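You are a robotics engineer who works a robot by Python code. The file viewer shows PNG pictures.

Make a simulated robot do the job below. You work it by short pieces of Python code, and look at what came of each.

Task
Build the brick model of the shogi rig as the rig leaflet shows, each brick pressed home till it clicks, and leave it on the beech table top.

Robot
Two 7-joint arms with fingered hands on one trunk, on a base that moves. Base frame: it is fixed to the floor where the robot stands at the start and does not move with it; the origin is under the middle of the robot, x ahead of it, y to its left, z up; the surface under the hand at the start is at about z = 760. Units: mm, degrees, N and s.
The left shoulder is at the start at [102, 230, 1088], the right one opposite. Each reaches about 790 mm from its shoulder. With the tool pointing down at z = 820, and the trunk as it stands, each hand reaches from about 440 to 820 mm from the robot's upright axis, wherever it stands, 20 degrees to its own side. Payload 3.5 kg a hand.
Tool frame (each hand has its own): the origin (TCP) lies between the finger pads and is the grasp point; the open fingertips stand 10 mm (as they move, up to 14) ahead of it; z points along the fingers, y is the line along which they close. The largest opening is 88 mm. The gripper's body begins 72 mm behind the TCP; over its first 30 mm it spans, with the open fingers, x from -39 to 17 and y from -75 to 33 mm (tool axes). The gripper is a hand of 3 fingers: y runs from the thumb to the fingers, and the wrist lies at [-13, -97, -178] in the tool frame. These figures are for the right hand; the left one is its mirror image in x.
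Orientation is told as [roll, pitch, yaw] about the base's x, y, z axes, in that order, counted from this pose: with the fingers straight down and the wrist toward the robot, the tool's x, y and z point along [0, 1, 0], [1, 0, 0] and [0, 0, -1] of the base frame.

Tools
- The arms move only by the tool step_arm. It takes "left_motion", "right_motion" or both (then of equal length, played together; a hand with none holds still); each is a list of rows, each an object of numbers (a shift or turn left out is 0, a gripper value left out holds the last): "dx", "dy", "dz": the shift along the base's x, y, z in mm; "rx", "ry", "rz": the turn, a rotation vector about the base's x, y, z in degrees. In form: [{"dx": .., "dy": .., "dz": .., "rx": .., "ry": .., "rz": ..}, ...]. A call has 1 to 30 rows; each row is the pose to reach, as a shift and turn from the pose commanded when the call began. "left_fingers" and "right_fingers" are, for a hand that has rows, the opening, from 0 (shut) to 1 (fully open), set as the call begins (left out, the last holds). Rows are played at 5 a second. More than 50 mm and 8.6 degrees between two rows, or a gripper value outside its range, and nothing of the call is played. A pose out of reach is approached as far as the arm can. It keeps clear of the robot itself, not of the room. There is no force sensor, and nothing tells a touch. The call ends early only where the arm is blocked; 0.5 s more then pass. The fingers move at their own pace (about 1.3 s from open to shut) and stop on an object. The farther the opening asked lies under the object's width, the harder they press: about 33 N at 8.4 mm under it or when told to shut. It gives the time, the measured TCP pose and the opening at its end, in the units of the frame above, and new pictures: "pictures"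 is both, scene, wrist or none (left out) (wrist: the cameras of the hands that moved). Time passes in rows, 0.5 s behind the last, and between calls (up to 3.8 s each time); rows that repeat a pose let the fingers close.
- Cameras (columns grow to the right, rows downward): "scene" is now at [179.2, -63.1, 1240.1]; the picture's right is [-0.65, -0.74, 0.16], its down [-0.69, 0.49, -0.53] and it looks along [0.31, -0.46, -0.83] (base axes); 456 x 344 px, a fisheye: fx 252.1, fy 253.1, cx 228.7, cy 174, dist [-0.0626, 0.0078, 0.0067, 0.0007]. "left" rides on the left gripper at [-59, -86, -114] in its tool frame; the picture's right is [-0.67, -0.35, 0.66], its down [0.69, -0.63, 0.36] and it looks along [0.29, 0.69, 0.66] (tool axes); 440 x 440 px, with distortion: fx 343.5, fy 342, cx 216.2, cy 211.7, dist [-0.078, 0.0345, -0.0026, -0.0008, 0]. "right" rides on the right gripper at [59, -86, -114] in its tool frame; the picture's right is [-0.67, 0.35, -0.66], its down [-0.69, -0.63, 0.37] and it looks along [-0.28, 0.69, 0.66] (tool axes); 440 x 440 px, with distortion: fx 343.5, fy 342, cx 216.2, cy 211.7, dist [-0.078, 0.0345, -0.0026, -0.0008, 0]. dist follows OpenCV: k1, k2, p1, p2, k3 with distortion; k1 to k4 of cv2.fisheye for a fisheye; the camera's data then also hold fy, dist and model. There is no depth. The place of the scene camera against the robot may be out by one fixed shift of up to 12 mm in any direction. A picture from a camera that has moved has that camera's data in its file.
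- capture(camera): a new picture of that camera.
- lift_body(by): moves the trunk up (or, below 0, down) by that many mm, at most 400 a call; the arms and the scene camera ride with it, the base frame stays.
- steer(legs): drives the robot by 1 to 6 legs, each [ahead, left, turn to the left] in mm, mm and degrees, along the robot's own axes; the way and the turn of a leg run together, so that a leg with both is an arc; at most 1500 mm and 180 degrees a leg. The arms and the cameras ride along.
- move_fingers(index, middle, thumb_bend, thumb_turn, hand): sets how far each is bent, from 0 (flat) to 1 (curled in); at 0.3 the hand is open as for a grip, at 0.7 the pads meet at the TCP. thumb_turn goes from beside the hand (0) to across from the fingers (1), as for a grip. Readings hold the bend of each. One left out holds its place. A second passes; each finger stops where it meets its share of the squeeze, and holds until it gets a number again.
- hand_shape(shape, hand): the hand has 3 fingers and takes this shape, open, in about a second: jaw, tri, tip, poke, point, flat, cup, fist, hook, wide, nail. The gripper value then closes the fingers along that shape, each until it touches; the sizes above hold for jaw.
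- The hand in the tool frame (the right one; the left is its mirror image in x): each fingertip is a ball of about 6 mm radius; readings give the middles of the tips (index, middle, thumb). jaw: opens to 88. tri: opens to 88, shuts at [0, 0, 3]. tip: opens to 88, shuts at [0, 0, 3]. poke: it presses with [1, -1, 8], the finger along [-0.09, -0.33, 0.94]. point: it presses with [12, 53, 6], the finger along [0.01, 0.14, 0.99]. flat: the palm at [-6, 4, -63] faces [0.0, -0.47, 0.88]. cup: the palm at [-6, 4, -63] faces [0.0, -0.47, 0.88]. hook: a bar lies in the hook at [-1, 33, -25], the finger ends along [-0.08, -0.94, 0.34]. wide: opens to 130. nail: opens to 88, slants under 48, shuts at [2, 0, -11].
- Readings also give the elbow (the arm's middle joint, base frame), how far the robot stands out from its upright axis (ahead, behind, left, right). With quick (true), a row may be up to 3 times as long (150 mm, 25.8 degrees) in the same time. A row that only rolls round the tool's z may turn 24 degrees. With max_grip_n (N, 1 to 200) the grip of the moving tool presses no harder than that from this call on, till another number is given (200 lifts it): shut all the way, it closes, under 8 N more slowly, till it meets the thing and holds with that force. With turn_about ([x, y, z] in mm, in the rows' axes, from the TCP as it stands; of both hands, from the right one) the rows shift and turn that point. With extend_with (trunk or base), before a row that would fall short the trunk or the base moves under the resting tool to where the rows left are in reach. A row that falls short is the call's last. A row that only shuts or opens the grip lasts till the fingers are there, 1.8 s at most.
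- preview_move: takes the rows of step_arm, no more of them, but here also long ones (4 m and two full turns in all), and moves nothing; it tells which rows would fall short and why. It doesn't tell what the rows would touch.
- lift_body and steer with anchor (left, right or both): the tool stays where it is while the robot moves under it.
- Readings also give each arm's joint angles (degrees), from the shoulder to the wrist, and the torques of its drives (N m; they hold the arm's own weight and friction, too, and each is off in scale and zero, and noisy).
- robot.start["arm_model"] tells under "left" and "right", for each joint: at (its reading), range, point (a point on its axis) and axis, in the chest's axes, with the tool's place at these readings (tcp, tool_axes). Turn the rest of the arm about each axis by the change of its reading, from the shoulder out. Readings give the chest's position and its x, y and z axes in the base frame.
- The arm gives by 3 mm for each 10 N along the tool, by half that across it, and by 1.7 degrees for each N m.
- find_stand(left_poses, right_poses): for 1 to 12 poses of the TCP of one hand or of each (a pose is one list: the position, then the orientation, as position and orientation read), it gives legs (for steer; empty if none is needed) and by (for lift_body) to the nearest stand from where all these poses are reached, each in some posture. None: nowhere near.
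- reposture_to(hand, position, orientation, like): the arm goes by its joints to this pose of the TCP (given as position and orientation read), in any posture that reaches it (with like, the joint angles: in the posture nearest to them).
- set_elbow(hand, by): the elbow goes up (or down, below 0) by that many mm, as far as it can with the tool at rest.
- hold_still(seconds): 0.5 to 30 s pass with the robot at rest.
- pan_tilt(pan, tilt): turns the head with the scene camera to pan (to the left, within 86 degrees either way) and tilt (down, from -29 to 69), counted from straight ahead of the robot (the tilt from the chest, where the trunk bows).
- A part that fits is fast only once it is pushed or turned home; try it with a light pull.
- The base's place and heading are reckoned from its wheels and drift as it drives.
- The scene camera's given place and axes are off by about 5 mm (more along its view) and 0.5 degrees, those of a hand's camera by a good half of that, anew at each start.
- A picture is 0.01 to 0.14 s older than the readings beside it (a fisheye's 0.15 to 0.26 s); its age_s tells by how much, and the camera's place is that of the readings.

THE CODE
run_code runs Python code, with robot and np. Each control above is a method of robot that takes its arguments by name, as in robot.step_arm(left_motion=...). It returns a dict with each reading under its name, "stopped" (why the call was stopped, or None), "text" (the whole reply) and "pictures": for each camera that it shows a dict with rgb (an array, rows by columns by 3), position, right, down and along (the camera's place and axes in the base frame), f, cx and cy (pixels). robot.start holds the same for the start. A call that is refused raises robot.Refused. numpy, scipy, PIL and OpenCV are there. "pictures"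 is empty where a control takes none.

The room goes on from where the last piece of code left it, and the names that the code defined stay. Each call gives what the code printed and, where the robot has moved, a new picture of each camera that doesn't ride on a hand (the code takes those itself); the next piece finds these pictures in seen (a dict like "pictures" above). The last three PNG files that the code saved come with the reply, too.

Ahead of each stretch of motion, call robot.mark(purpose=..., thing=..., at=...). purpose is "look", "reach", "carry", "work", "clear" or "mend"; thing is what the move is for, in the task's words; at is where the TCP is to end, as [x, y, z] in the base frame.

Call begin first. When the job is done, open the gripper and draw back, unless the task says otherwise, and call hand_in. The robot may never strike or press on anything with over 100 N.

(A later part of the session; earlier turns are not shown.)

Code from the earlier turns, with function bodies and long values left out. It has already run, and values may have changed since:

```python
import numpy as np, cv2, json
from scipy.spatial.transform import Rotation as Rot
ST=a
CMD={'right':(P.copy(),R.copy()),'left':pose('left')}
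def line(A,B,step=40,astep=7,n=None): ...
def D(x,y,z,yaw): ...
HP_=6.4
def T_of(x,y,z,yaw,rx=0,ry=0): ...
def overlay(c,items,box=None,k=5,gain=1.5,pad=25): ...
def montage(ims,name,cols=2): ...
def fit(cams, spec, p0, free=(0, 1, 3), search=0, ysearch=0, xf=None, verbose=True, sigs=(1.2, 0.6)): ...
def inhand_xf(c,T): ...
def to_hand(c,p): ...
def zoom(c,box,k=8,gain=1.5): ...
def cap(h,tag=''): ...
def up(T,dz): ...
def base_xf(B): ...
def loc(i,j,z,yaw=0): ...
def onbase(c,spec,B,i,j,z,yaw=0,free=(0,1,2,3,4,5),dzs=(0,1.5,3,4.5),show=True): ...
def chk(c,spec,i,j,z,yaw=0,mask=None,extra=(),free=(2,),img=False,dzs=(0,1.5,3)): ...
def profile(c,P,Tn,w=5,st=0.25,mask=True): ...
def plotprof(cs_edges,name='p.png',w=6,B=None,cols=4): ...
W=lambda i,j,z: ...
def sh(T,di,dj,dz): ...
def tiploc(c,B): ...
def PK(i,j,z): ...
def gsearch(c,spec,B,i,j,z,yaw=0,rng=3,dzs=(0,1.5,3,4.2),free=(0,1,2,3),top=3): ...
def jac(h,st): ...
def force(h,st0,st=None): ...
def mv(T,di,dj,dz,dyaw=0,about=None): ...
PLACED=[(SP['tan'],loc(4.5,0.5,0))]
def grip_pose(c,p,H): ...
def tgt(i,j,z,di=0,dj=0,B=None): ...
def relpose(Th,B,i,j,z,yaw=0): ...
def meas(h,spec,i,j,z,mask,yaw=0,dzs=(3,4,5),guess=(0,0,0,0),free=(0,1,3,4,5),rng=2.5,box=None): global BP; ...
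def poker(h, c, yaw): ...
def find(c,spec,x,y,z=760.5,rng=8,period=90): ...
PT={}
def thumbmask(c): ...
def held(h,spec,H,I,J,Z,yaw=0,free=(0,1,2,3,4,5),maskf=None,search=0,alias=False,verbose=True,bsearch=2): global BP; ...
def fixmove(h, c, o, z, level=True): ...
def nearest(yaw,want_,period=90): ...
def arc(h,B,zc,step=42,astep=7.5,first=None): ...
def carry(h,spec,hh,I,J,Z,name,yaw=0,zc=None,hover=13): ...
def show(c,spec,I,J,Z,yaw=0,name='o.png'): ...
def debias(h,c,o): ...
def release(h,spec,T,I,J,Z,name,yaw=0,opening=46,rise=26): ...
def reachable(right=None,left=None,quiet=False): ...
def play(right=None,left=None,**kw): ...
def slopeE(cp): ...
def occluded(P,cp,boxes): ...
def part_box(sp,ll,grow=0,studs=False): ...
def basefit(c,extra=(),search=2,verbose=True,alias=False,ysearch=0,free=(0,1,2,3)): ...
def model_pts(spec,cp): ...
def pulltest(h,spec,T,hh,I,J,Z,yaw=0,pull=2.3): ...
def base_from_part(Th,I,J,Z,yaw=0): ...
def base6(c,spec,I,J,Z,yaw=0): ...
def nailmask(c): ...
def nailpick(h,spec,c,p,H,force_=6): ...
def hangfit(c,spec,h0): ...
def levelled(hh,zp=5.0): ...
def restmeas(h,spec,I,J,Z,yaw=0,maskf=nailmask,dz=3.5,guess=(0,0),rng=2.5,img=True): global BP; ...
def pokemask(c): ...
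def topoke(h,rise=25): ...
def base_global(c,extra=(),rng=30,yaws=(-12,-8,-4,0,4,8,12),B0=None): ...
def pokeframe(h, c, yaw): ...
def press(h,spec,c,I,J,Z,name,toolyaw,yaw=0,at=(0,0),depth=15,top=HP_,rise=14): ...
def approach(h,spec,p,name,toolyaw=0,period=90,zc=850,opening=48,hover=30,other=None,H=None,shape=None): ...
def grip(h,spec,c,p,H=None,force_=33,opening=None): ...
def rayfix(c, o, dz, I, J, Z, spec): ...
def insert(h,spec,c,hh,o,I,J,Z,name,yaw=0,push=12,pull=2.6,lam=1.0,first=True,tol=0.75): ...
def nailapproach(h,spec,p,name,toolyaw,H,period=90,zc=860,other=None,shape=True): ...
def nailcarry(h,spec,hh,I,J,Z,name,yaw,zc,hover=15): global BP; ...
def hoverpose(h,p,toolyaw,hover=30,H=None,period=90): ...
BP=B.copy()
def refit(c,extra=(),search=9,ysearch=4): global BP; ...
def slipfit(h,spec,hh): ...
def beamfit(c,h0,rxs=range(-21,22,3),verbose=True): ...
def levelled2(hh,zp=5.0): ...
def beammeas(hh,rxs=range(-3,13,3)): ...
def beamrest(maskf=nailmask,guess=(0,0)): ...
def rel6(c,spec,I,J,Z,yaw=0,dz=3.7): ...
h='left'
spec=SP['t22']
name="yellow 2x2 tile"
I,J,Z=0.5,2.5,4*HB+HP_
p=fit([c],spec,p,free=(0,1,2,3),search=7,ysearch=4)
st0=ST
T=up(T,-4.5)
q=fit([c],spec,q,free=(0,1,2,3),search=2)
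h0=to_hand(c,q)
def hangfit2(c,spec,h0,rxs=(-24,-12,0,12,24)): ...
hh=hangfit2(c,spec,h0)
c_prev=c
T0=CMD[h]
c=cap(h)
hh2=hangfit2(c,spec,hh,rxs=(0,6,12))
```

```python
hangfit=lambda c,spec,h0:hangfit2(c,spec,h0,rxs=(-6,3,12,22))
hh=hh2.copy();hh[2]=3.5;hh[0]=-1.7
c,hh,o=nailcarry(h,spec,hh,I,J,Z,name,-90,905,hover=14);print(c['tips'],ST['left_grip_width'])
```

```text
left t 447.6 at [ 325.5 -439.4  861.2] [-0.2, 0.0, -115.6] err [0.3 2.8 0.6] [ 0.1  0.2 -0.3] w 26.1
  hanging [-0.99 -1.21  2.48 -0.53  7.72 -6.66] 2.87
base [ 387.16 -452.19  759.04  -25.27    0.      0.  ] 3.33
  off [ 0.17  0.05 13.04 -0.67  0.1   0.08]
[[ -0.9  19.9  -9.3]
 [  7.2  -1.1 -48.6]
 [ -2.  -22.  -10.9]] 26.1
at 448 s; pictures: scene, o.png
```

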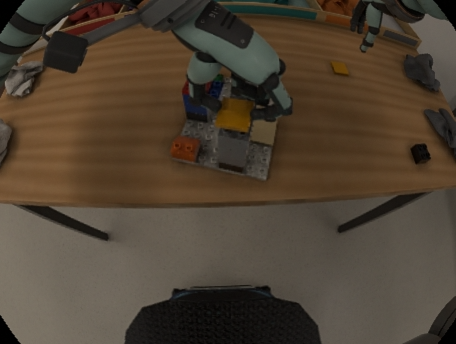

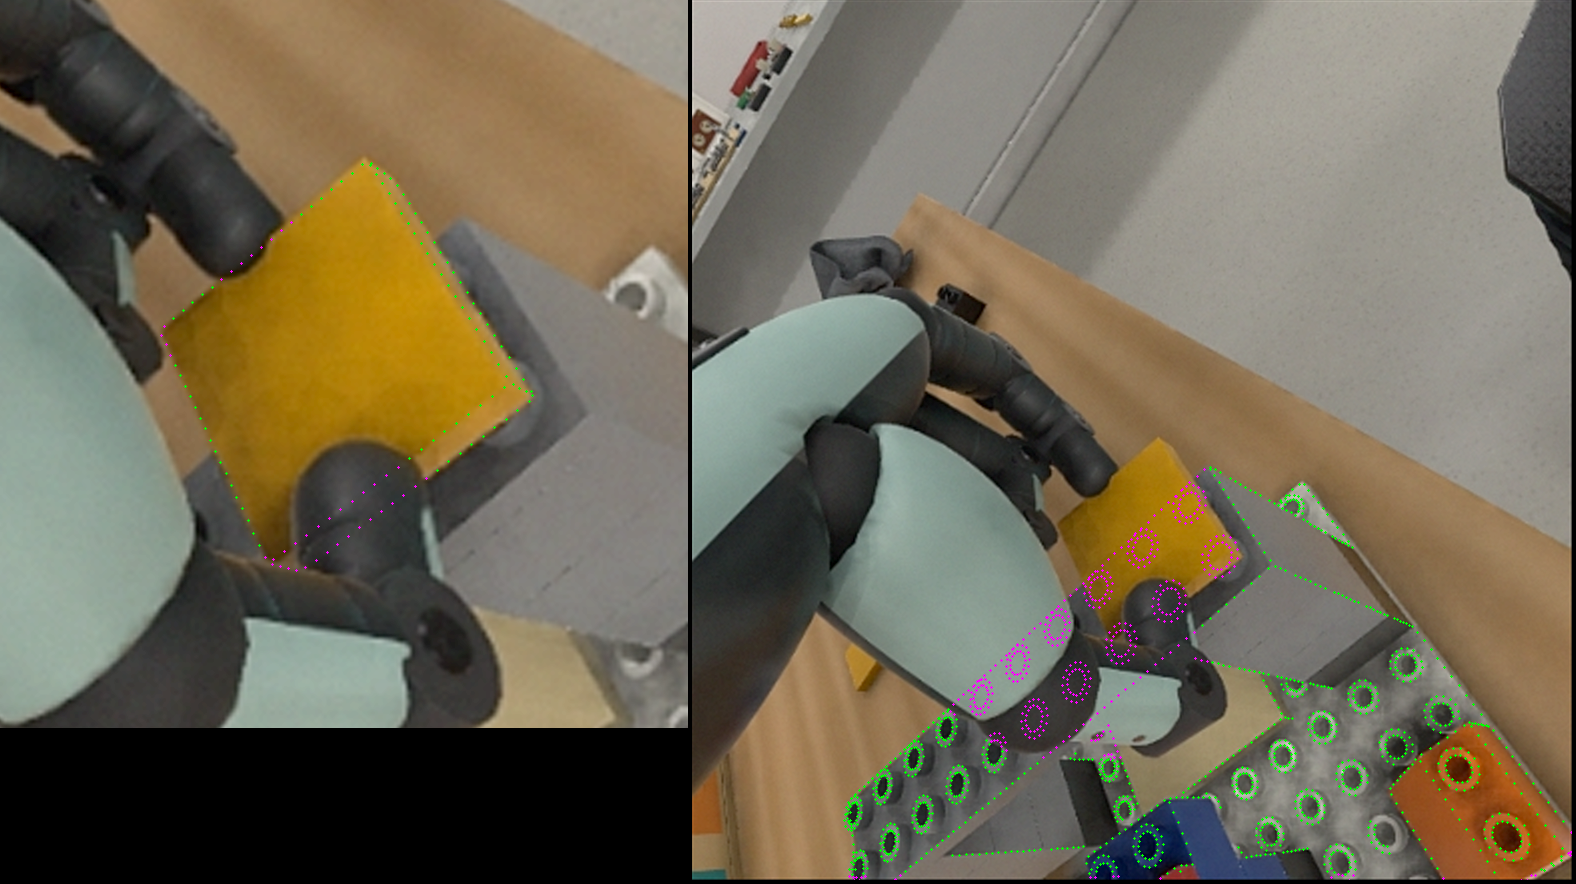

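```python
T=fixmove(h,c,o,2.6,level=False)
play(left=[up(T,6),up(T,3),up(T,1),T])
c,o=restmeas(h,spec,I,J,Z,-90);o6=rel6(c,spec,I,J,Z,-90,dz=3.5);print(c['tips'],ST['left_grip_width'])
```

```text
left t 448.6 at [ 324.1 -439.7  852.5] [-0.2, 0.1, -114.6] err [-1.   2.4  2.4] [0.2 0.1 0. ] w 25.9
  base [ 388.2 -452.8  759.7  -25.7] rest [0.29 0.68 1.22] 2.41 | free [ 0.38 -0.47  4.41 -0.51 -6.75 -5.06] 3.42
  B6 [ 3.8807e+02 -4.5271e+02  7.5972e+02 -2.5670e+01  1.5000e-01  1.6000e-01] 3.49 rest [-0.02  0.89  1.32] free [ 0.17 -0.4   4.22 -0.53 -6.85 -5.19]
[[ -0.9  19.9  -9.3]
 [  7.2  -1.1 -48.6]
 [ -0.5 -20.9 -10.3]] 25.9
at 449 s; pictures: scene, o.png
```

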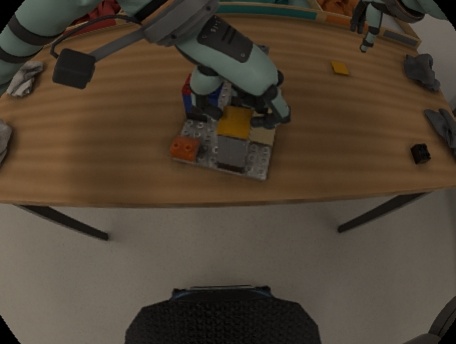

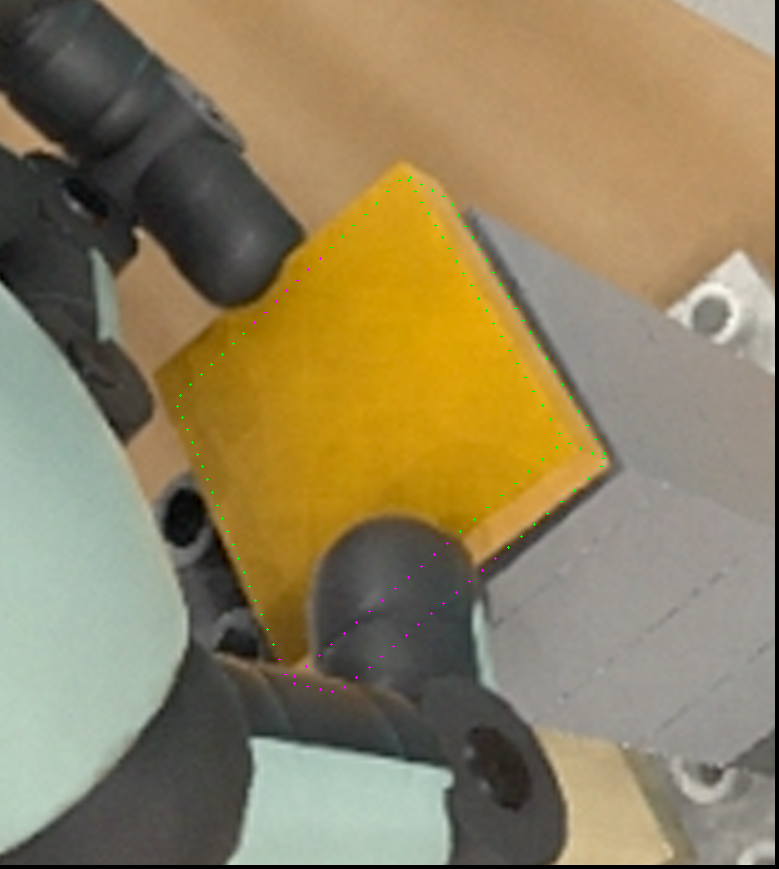

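```python
T=mv(CMD[h],0,0.3,-2.3,dyaw=0.4)
play(left=[T])
c,o=restmeas(h,spec,I,J,Z,-90);o6=rel6(c,spec,I,J,Z,-90,dz=3.5);print(c['tips'],ST['left_grip_width'])
```

```text
left t 449.1 at [ 325.2 -439.   850.9] [-0.2, 0.1, -114.6] err [0.  2.8 3.1] [ 0.2  0.1 -0.4] w 26.2
  base [ 387.5 -451.6  761.2  -25.8] rest [ 0.35 -1.78  2.63] 2.74 | free [ 1.35 -3.25  1.72  3.02  1.28 -3.49] 2.81
  B6 [ 3.8744e+02 -4.5152e+02  7.6122e+02 -2.5800e+01  9.0000e-02  6.0000e-02] 3.48 rest [ 0.22 -1.66  2.56] free [ 1.23 -3.05  1.68  3.23  1.25 -3.34]
[[ -0.9  19.9  -9.3]
 [  7.2  -1.1 -48.6]
 [ -0.5 -20.9 -10.3]] 26.2
at 449 s; pictures: scene, o.png
```

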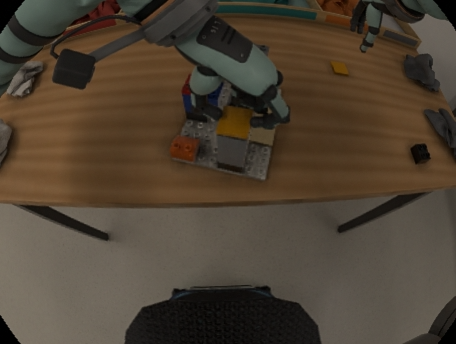

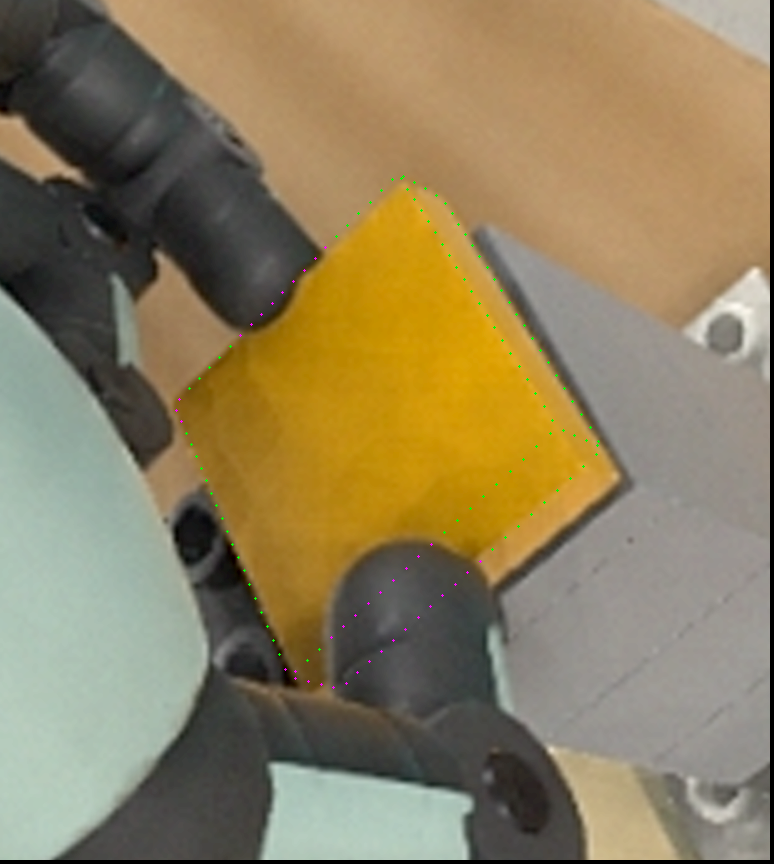

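```python
def freefit(c,spec,I,J,Z,yaw,B=None,starts=None):
    B=c['B'] if B is None else B;n0=np.array(loc(I,J,Z,yaw));res=[]
    for rx in (-7,0,7):
        for ry in (-7,0,7):
            q=fit([c],spec,n0+[0,0,3.7,0,rx,ry],free=(0,1,2,3,4,5),xf=base_xf(B),verbose=False,search=1.5,sigs=(1.2,0.6));res.append((fit.score,q))
    res.sort(key=lambda r:-r[0])
    for s,q in res[:3]:print('   free',(q-n0).round(2),'%.2f'%s)
    c['Th']=base_xf(B)(c,T_of(*res[0][1]));c['free']=res[0][1]-n0
    montage([overlay(c,[(spec,c['Th'])],k=6,gain=1.7,pad=30)],'o.png');return res[0][1]-n0
of=freefit(c,spec,I,J,Z,-90)
```

```text
free [ 0.17 -0.2   3.71 -0.56 -7.17  0.33] 3.39
   free [ 0.23 -0.34  3.57 -0.8  -7.24  0.33] 3.37
   free [ 0.23 -0.34  3.57 -0.8  -7.24  0.33] 3.37
at 449 s; pictures: o.png
```

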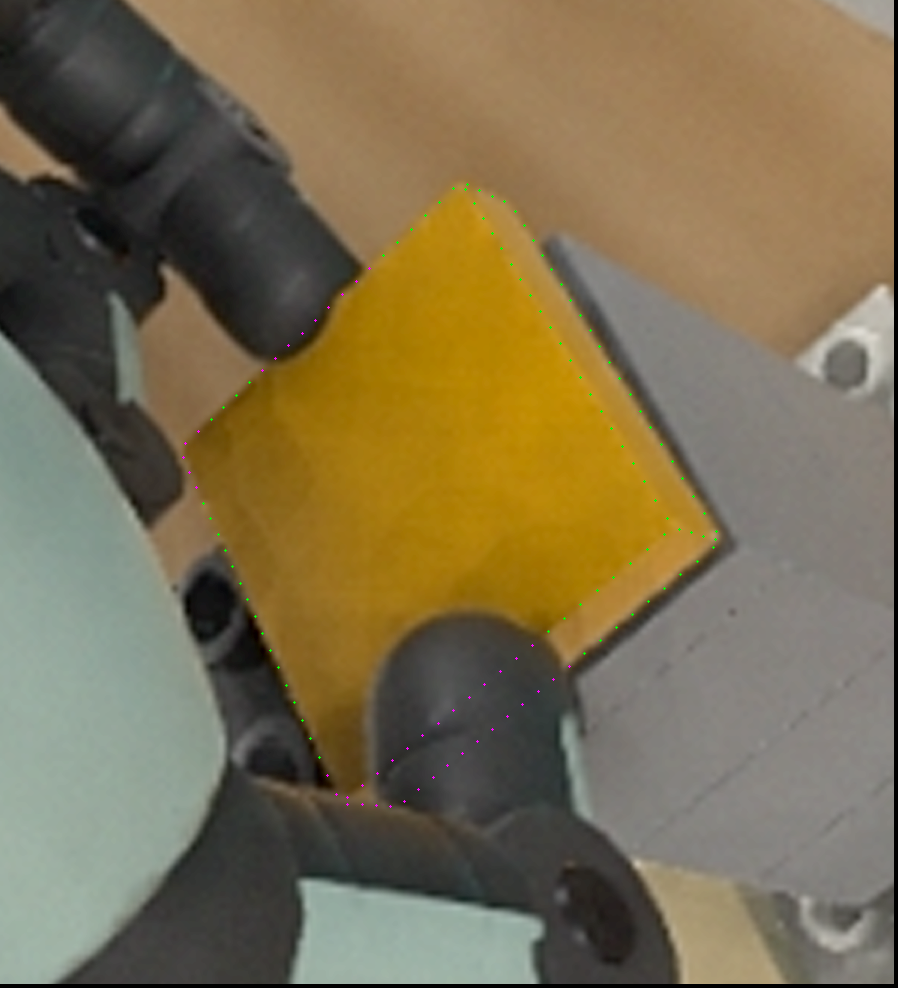

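```python
robot.mark(purpose="work",thing=name,at=list(CMD[h][0]))
topoke('left',rise=38)
c,o=restmeas(h,spec,I,J,Z,-90,maskf=pokemask);o6=rel6(c,spec,I,J,Z,-90,dz=3.5)
```

```text
left t 451.4 at [ 325.3 -439.7  887.9] [-0.2, 0.1, -114.6] err [0.1 2.1 2.1] [ 0.2  0.1 -0.4] w 40.5
  base [ 386.7 -451.5  759.3  -25.7] rest [0.24 0.35 1.14] 3.07 | free [ 0.66 -0.54  3.29  1.03 -7.71 -3.75] 3.44
  B6 [ 3.8654e+02 -4.5145e+02  7.5933e+02 -2.5780e+01  1.1000e-01  1.9000e-01] 3.47 rest [-0.04  0.46  1.18] free [ 0.47 -0.56  3.04  1.06 -7.69 -3.98]
at 453 s; pictures: scene, o.png
```

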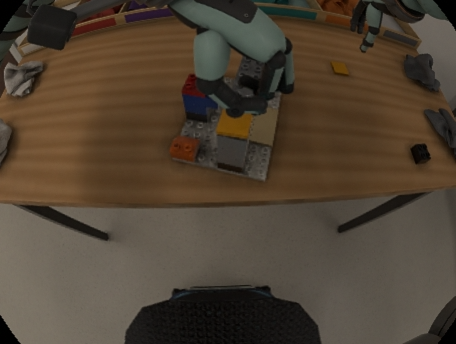

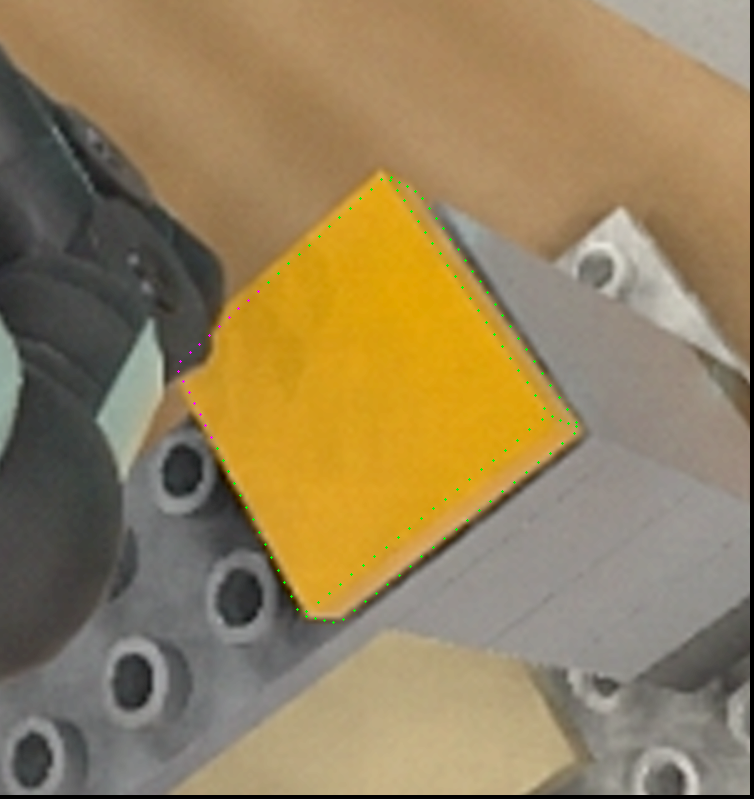

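```python
ci,cj=loc(I,J,Z)[:2];z=Z+HP_;K=pokeframe(h,c,-90)
robot.mark(purpose="work",thing=name,at=list(K(ci,cj,0,z)[0]))
play(left=line(CMD[h],K(ci+2,cj-4,0,z+10),step=12));st0=ST
c=cap(h);c['mask']=pokemask(c);B=refit(c,[(spec,loc(I,J,Z+4,-90))],search=3,ysearch=0);print(tiploc(c,B)[0],ci,cj,z);K=pokeframe(h,c,-90)
play(left=[K(ci+2,cj-4,0,z+5),K(ci+2,cj-4,0,z+2.5),K(ci+2,cj-4,0.3,z+0.5)])
c=cap(h);c['mask']=pokemask(c);B=refit(c,[(spec,loc(I,J,Z+4,-90))],search=3,ysearch=0);print('F',force(h,st0),tiploc(c,B)[0])
of=freefit(c,spec,I,J,Z,-90)
```

```text
left t 453.6 at [ 324.7 -442.3  876.9] [-0.3, 0.1, -115.6] err [-1.4  1.4  2.2] [0.2 0.2 0.1] w 0.2
base [ 387.71 -452.79  760.3   -25.62    0.      0.  ] 3.47
[-61.2 -20.2 106.3] -64.0 -16.0 89.60000000000001
left t 454.4 at [ 325.7 -440.6  867.9] [-0.2, 0.1, -115.6] err [-0.6  2.   2.9] [0.2 0.1 0. ] w 0.2
base [ 387.03 -451.23  759.61  -25.8     0.      0.  ] 3.40
F [ 0.3  2.1 -1. ] [-61.8 -18.   97.8]
   free [  0.91  -1.13   1.06   1.25 -14.92  -4.52] 3.33
   free [  0.91  -1.12   1.09   1.27 -14.96  -4.59] 3.33
   free [  1.07  -1.12   1.1    1.71 -14.96  -6.19] 3.32
at 454 s; pictures: scene, o.png
```

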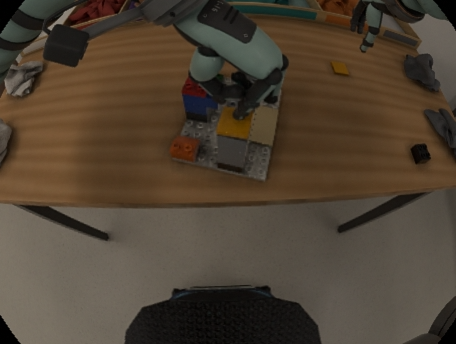

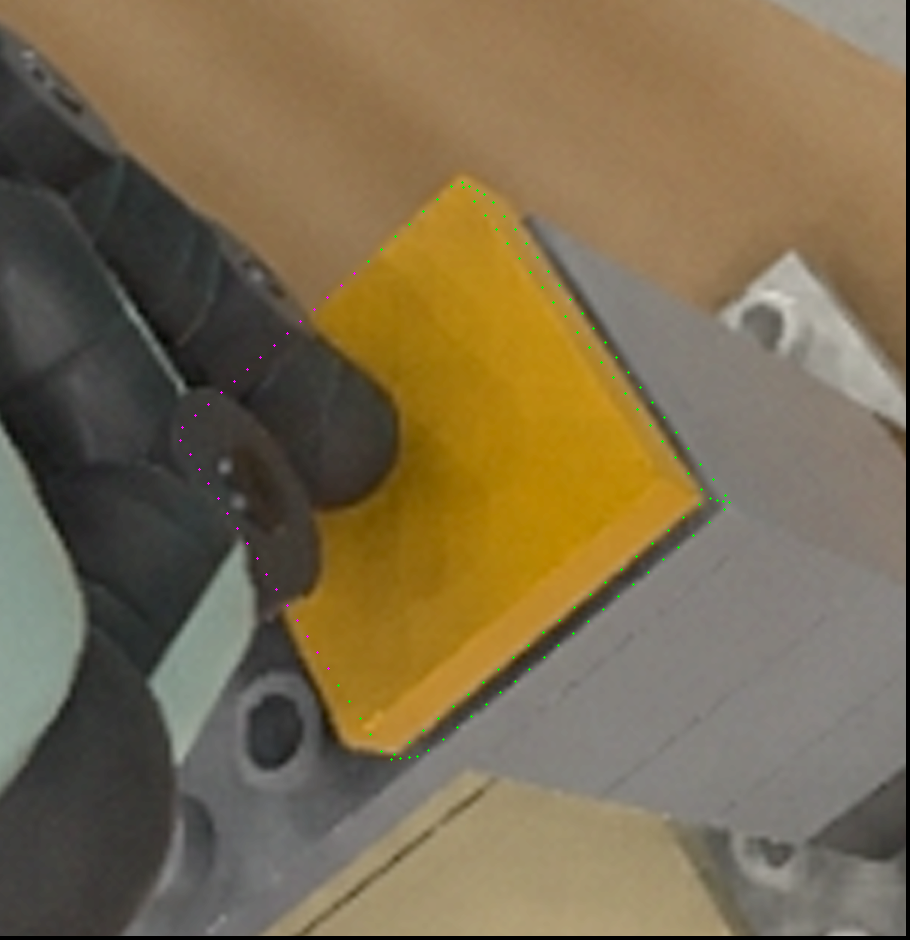

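```python
def yel(c):
    a=c['rgb'].astype(float);r=(a[...,0]-a[...,2])
    y=np.clip(r,0,None);out={k:v for k,v in c.items() if isinstance(k,str) and not k.startswith('_') and k not in('grad','G','cache')}
    out['rgb']=np.clip(np.stack([y*1.5]*3,-1),0,255).astype(np.uint8);return out
print(c.keys())
```

```text
dict_keys(['position', 'right', 'down', 'along', 'f', 'cx', 'cy', 'fy', 'dist', 'model', 'age_s', 'rgb', 'hand', 'tag', 'tcp', 'w', 'cmd', 'tips', 'mask', 'B', 'pre0.9', 'pre1.2', 'pre0.6', 'Th', 'free'])
at 454 s; pictures: none, as the robot has not moved
```

```python
def yel(c):
    a=c['rgb'].astype(float);y=np.clip(a[...,0]-a[...,2],0,None);out={k:v for k,v in c.items() if not k.startswith('pre')}
    out['rgb']=np.clip(np.stack([y*1.5]*3,-1),0,255).astype(np.uint8);return out
cy_=yel(c)
n0=np.array(loc(I,J,Z,-90));res=[]
for rx in (-7,0,7):
    for ry in (-5,0,5):
        q=fit([cy_],spec,n0+[0,0,3.7,0,rx,ry],free=(0,1,2,3,4,5),xf=base_xf(c['B']),verbose=False,search=1.5,sigs=(1.2,0.6));res.append((fit.score,q))
res.sort(key=lambda r:-r[0])
for s,q in res[:4]:print((q-n0).round(2),'%.2f'%s)
q=fit([c],spec,res[0][1],free=(0,1,2,3,4,5),xf=base_xf(c['B']),verbose=False,sigs=(0.6,));print('rgb',(q-n0).round(2),fit.score)
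ql=fit([c],spec,n0+[0,0,3.5,0,0,0],free=(0,1,3),xf=base_xf(c['B']),verbose=False,search=1,sigs=(0.9,0.6));print('level',(ql-n0).round(2),fit.score)
montage([overlay(c,[(spec,base_xf(c['B'])(c,T_of(*q)))],k=6,gain=1.7,pad=25),overlay(c,[(spec,base_xf(c['B'])(c,T_of(*ql)))],k=6,gain=1.7,pad=25)],'o.png')
```

```text
[  3.15  -3.98  -1.01   3.32 -26.43 -15.93] 5.52
[-0.31  1.18  5.39  2.38 -1.06 -8.22] 4.71
[-0.3   1.18  5.38  2.39 -1.05 -8.24] 4.71
[-0.31  1.18  5.4   2.39 -1.06 -8.23] 4.71
rgb [  3.17  -4.01  -0.67   3.33 -26.89 -15.33] 3.6408709260447076
level [0.1  0.26 3.5  0.29 0.   0.  ] 3.143610054080635
at 454 s; pictures: o.png
```

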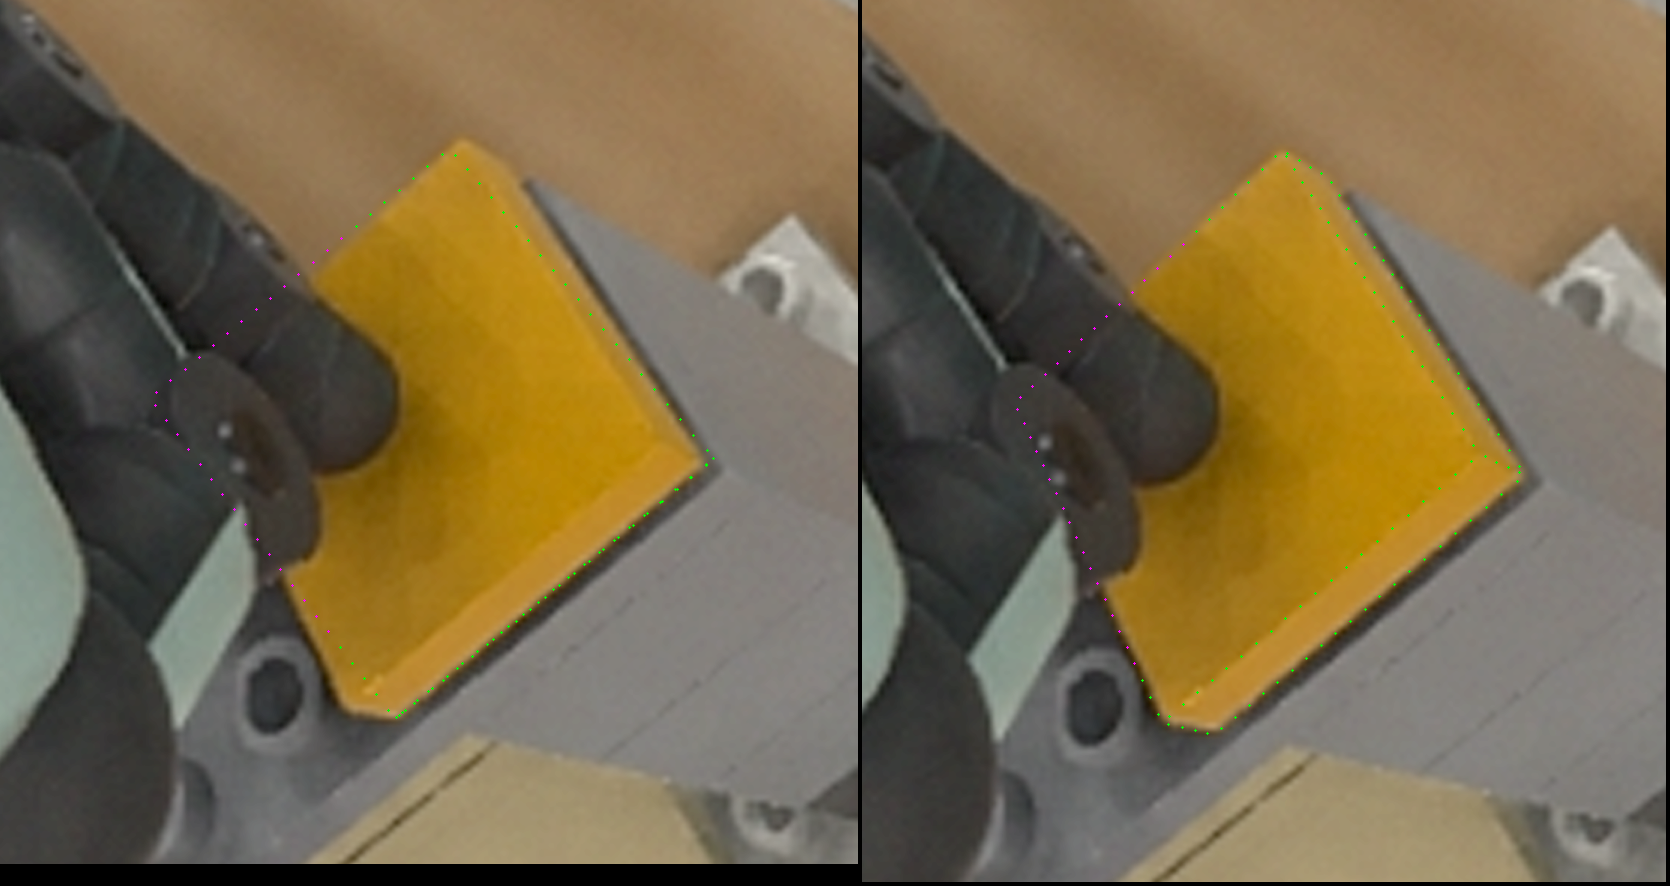

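```python
def pressfrom(h,spec,K,ci,cj,z,st0,I,J,Z,yaw,name,depth=17,rise=14,dys=(1,2.2,3.0)):
    play(**{h:[K(ci,cj,dys[0],z-2.5),K(ci,cj,dys[1],z-depth*0.5),K(ci,cj,dys[2],z-depth*0.85),K(ci,cj,dys[2],z-depth)]})
    F=force(h,st0);c=cap(h);c['mask']=pokemask(c);B,cb=basefit(c,[(spec,loc(I,J,Z+2,yaw))],verbose=False);print('  F',F,'tip',tiploc(c,B)[0])
    robot.mark(purpose="clear",thing=name,at=list(K(ci,cj,0,z+rise)[0]))
    play(**{h:[K(ci,cj,dys[1],z-depth*0.5),K(ci,cj,dys[0],z),K(ci,cj,0,z+7),K(ci,cj,0,z+rise)]})
    c=cap(h);c['mask']=pokemask(c);B=refit(c,[(spec,loc(I,J,Z+2,yaw))],search=7,ysearch=4)
    p=onbase(c,spec,B,I,J,Z,yaw,free=(2,),dzs=(0,1.5,3))
    montage([overlay(c,[(spec,base_xf(B)(c,T_of(*loc(I,J,Z,yaw))))],k=6,gain=1.8,pad=35)],'o.png');return c
c=pressfrom(h,spec,K,ci+2,cj-4,z,st0,I,J,Z,-90,name,depth=18,dys=(0.5,1.5,2.2))
```

```text
left t 455.6 at [ 324.6 -444.2  862.6] [-0.1, -0.3, -115.5] err [-0.9  0.1 16.1] [-0.2  0.2  0.1] w 0.2
  F [ -2.8   7.7 -35.6] tip [-63.4 -18.8  93.4]
left t 456.9 at [ 325.3 -440.1  880.4] [-0.1, 0.2, -115.6] err [-1.1  2.2  1.9] [0.2 0.  0. ] w 0.2
base [ 387.58 -451.44  760.1   -25.81    0.      0.  ] 3.42
tile off nominal [di,dj,dz,yaw,rx,ry] [0.  0.  0.4 0.  0.  0. ] score 2.66
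at 457 s; pictures: scene, o.png
```

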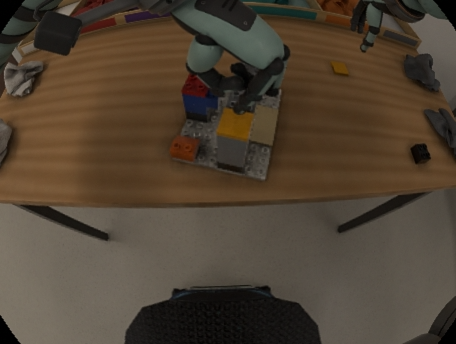

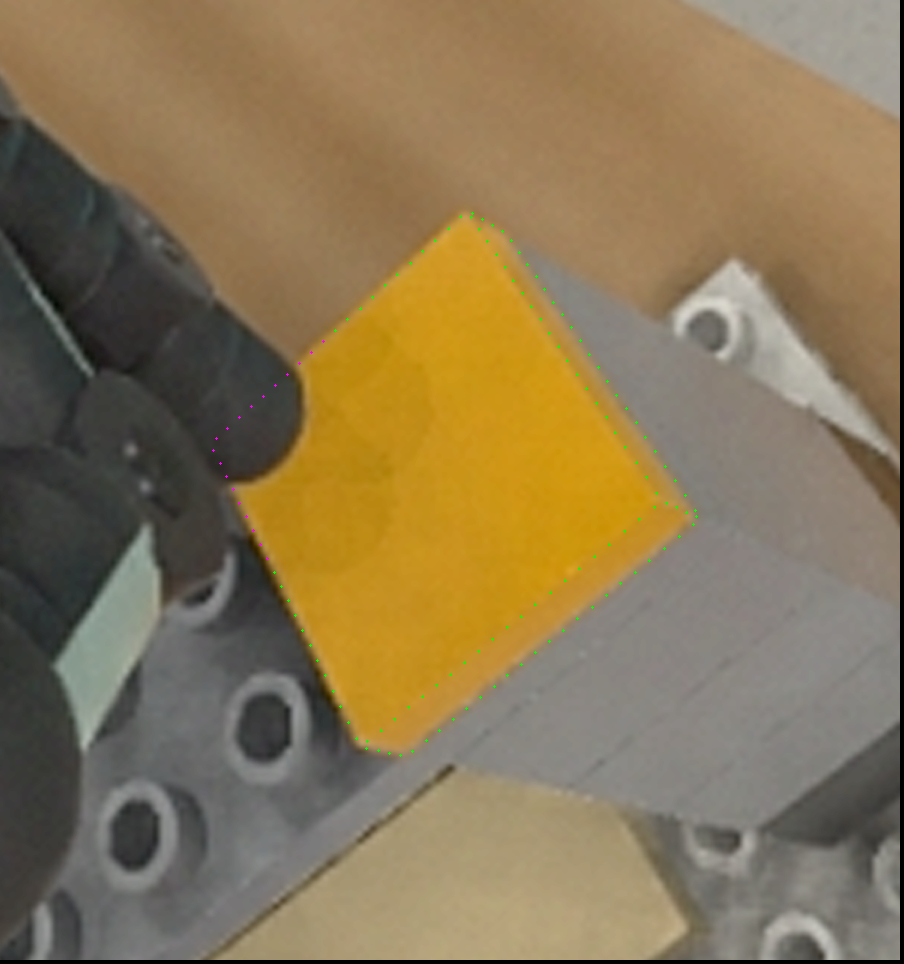

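```python
PLACED.append((spec,loc(I,J,Z,-90)));BP[2]=760
pathL=arc('left',D(440,-300,905,-115),920)
h='right';I,J=8.5,2.5
Hr=np.array([0.3,1.0,3.0,0,0,0.])
c,p,sc=nailapproach(h,spec,PT['y2'],name,-10,Hr,zc=850,other={'left':pathL})
print(c['tips'],c['w'])
cm=dict(c);cm['rgb']=np.where(c['mask'][...,None],c['rgb']//2+np.array([80,0,0],dtype=np.uint8),c['rgb'])
montage([overlay(cm,[(spec,T_of(*p))],k=4,gain=1.3,pad=70)],'o.png')
```

```text
right t 458.6 at [ 480.1 -686.3  808.8] [-0.1, 0.0, -10.2] err [-0.7  2.7 -3.2] [-0.1  0.   0. ] w 45.8
left t 458.6 at [ 441.1 -295.9  906.6] [-0.2, -0.2, -115.1] err [1.1 4.1 1.6] [-0.1  0.3 -0.1] w 0.2
tile [ 482.67 -689.15  759.34  -10.76    0.      0.  ] score 2.98 n 128
  rel [ 2.620e+00 -2.780e+00 -5.034e+01 -5.800e-01  4.000e-02  2.900e-01]
right t 460.6 at [ 482.6 -689.8  779.9] [0.0, 0.4, -10.6] err [-0.   3.4 -0.8] [-0.   0.1  0.2] w 48.6
tile [ 483.08 -688.44  758.78  -10.6     0.      0.  ] score 2.66 n 116
  rel [  1.06   0.81 -20.06   0.    -0.04  -0.29]
[[  0.1  26.3 -11.1]
 [ -8.5  -3.3 -38.9]
 [  0.1 -33.   -7.8]] 48.6
at 461 s; pictures: scene, o.png
```

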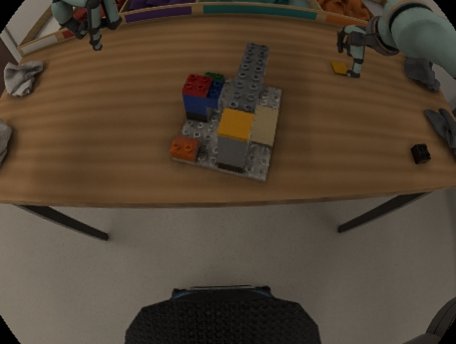

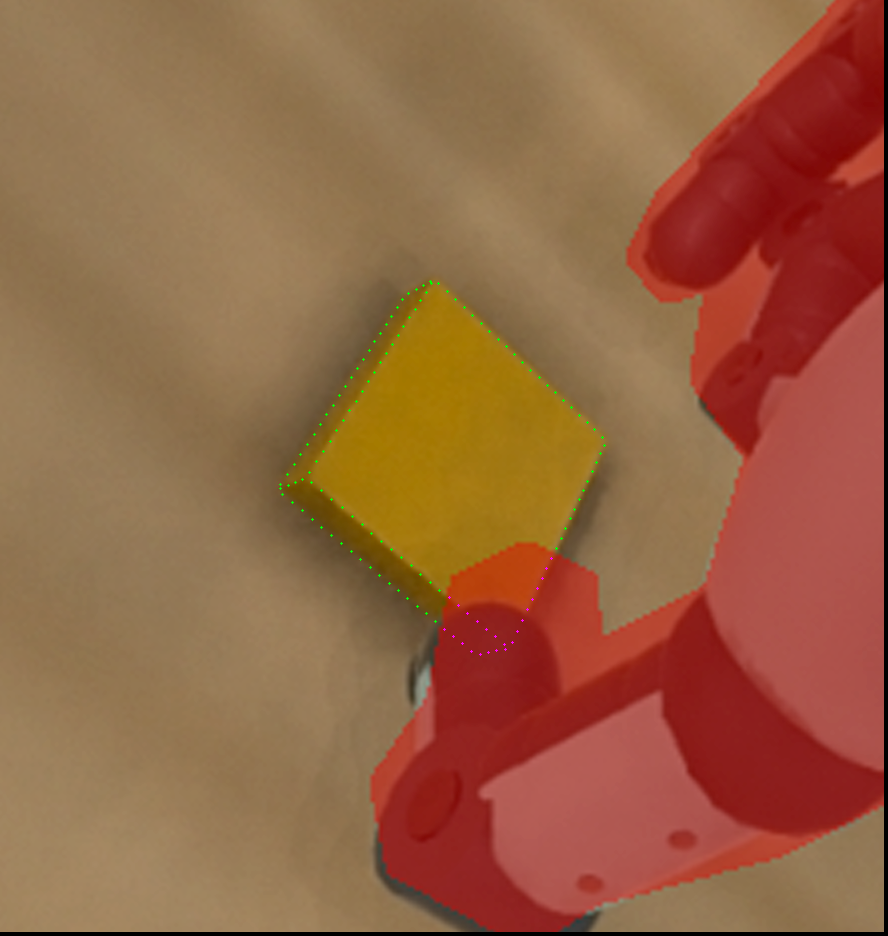

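```python
Hr=np.array([0.3,0.6,3.5,0,0,0.])
T=grip_pose(c,p,Hr);d=CMD[h][0][2]-T[0][2]
play(right=[up(T,d*0.65),up(T,d*0.35),up(T,4)]);st0=ST
c=cap(h);c['mask']=nailmask(c);p=fit([c],spec,p,free=(0,1,2,3),search=1.5,verbose=False);print(to_hand(c,p).round(2),c['tips'][[0,2]].tolist())
T=grip_pose(c,p,Hr)
for dz in (-0.5,-2.0,-3.5):
    play(right=[up(T,dz)]);c=cap(h);c['mask']=nailmask(c)
    q=fit([c],spec,p,free=(0,1,2,3),search=1.5,verbose=False);F=force(h,st0)
    print(dz,'F',F,'rel',to_hand(c,q).round(2),c['tips'][[0,2]].tolist())
    if F[2]<-3.0:break
montage([overlay(c,[(spec,T_of(*q))],k=5,gain=1.6,pad=50)],'o.png')
```

```text
right t 461.7 at [ 483.3 -690.3  758.8] [-0.1, 0.0, -10.7] err [-0.   2.8 -2.3] [-0.1  0.   0.1] w 41.7
[-0.79  0.93 -0.36  0.08 -0.05  0.15] [[0.1, 26.3, -11.1], [-0.1, -28.1, -11.3]]
right t 462.1 at [ 482.3 -690.3  755.6] [-0.1, 0.0, -10.7] err [-0.   2.3 -1.2] [-0.1 -0.1  0. ] w 41.7
-0.5 F [-1.5 -0.2  0.9] rel [-0.    1.25  3.75 -0.03  0.01  0.15] [[0.1, 26.3, -11.1], [-0.1, -28.1, -11.3]]
right t 462.6 at [ 482.3 -690.3  755.2] [-0.1, -0.1, -10.7] err [-0.   2.3 -0.1] [-0.1 -0.2  0. ] w 41.9
-2.0 F [ 1.2  0.1 -4.4] rel [ 0.15  1.14  4.02 -0.06 -0.02  0.22] [[1.2, 26.6, -11.2], [-0.1, -28.1, -11.3]]
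at 463 s; pictures: scene, o.png
```

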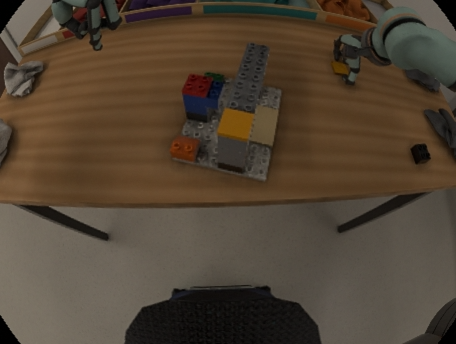

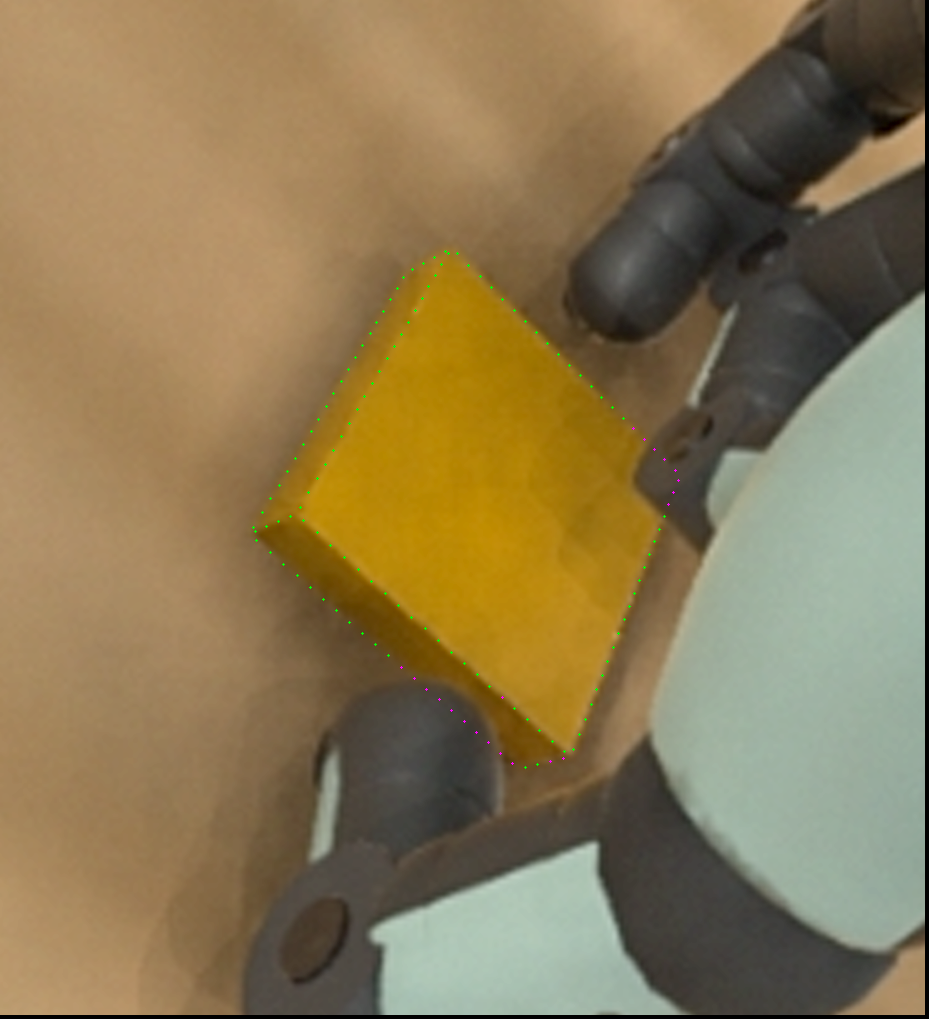

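```python
T=CMD[h]
play(right=[T]*5,rf=0,max_grip_n=5)
c=cap(h);c['mask']=nailmask(c);q=fit([c],spec,q,free=(0,1,2,3),search=2);h0=to_hand(c,q);print('  rel',h0.round(2),c['tips'][[0,2]].tolist())
robot.mark(purpose="carry",thing=name,at=list(tgt(I,J,Z)))
play(right=[up(T,dz) for dz in (5,13,21)])
c=cap(h);c['mask']=nailmask(c);hh=hangfit2(c,spec,h0);print(c['tips'][[0,2]].tolist())
montage([overlay(c,[(spec,c['Th'])],k=5,gain=1.6,pad=50)],'o.png')
```

```text
right t 464.1 at [ 481.3 -690.5  755.2] [-0.1, -0.1, -10.6] err [-1.   2.1 -0.1] [-0.1 -0.2  0.1] w 27.1
tile [ 482.67 -689.75  760.57  -10.      0.      0.  ] score 2.46 n 98
  rel [ 0.34  1.32  4.3   0.6  -0.02  0.18] [[1.6, 18.5, -11.0], [1.2, -21.7, -11.4]]
right t 465.1 at [ 484.1 -689.7  774.5] [-0.1, 0.0, -10.7] err [ 1.8  2.9 -1.8] [-0.1 -0.1  0. ] w 25.3
  hanging [  1.65   0.22  -1.8   -0.7  -11.32   0.81] 2.83
[[0.9, 17.6, -10.8], [1.8, -20.3, -10.4]]
at 465 s; pictures: scene, o.png
```

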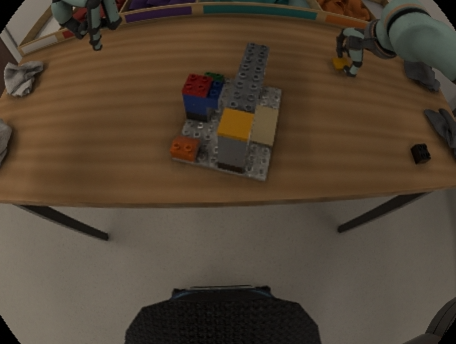

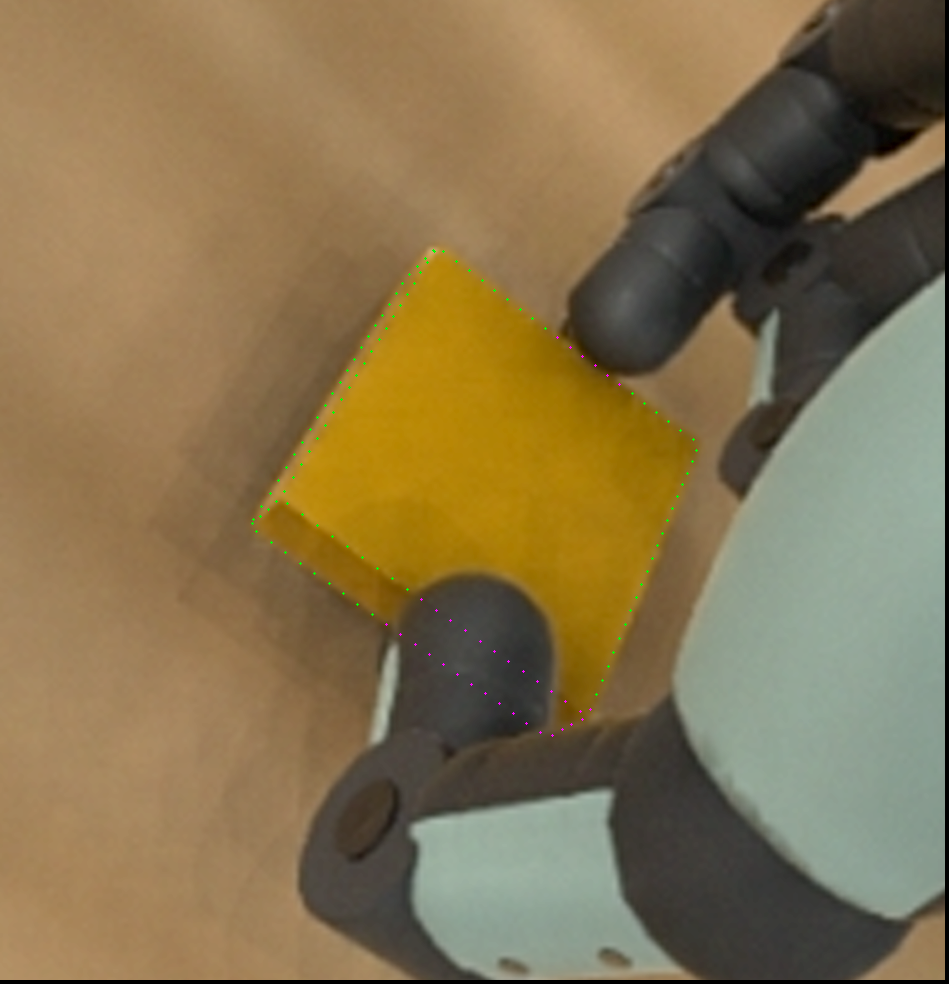

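```python
c_prev=c;T0=CMD[h]
play(right=[(T0[0]+[-0.5*k,2.5*k,0.3*k],Rot.from_euler('z',4*k,degrees=True).as_matrix()@T0[1]) for k in range(1,10)])
c=cap(h);c['mask']=nailmask(c);hh2=hangfit2(c,spec,hh,rxs=(-24,-12,0));print(c['tips'][[0,2]].tolist(),ST['right_grip_width'])
montage([zoom(c_prev,(150,200,290,330),k=6,gain=1.6),zoom(c,(150,200,290,330),k=6,gain=1.6)],'o.png')
```

```text
right t 467.5 at [ 478.1 -668.1  777.3] [-0.2, 0.1, 25.3] err [ 0.3  2.  -1.7] [-0.1 -0.1  0. ] w 25.3
  hanging [  1.53   0.37  -1.66  -1.63 -15.74   1.7 ] 2.78
[[0.9, 17.6, -10.8], [1.8, -20.3, -10.4]] 25.3
at 468 s; pictures: scene, o.png
```

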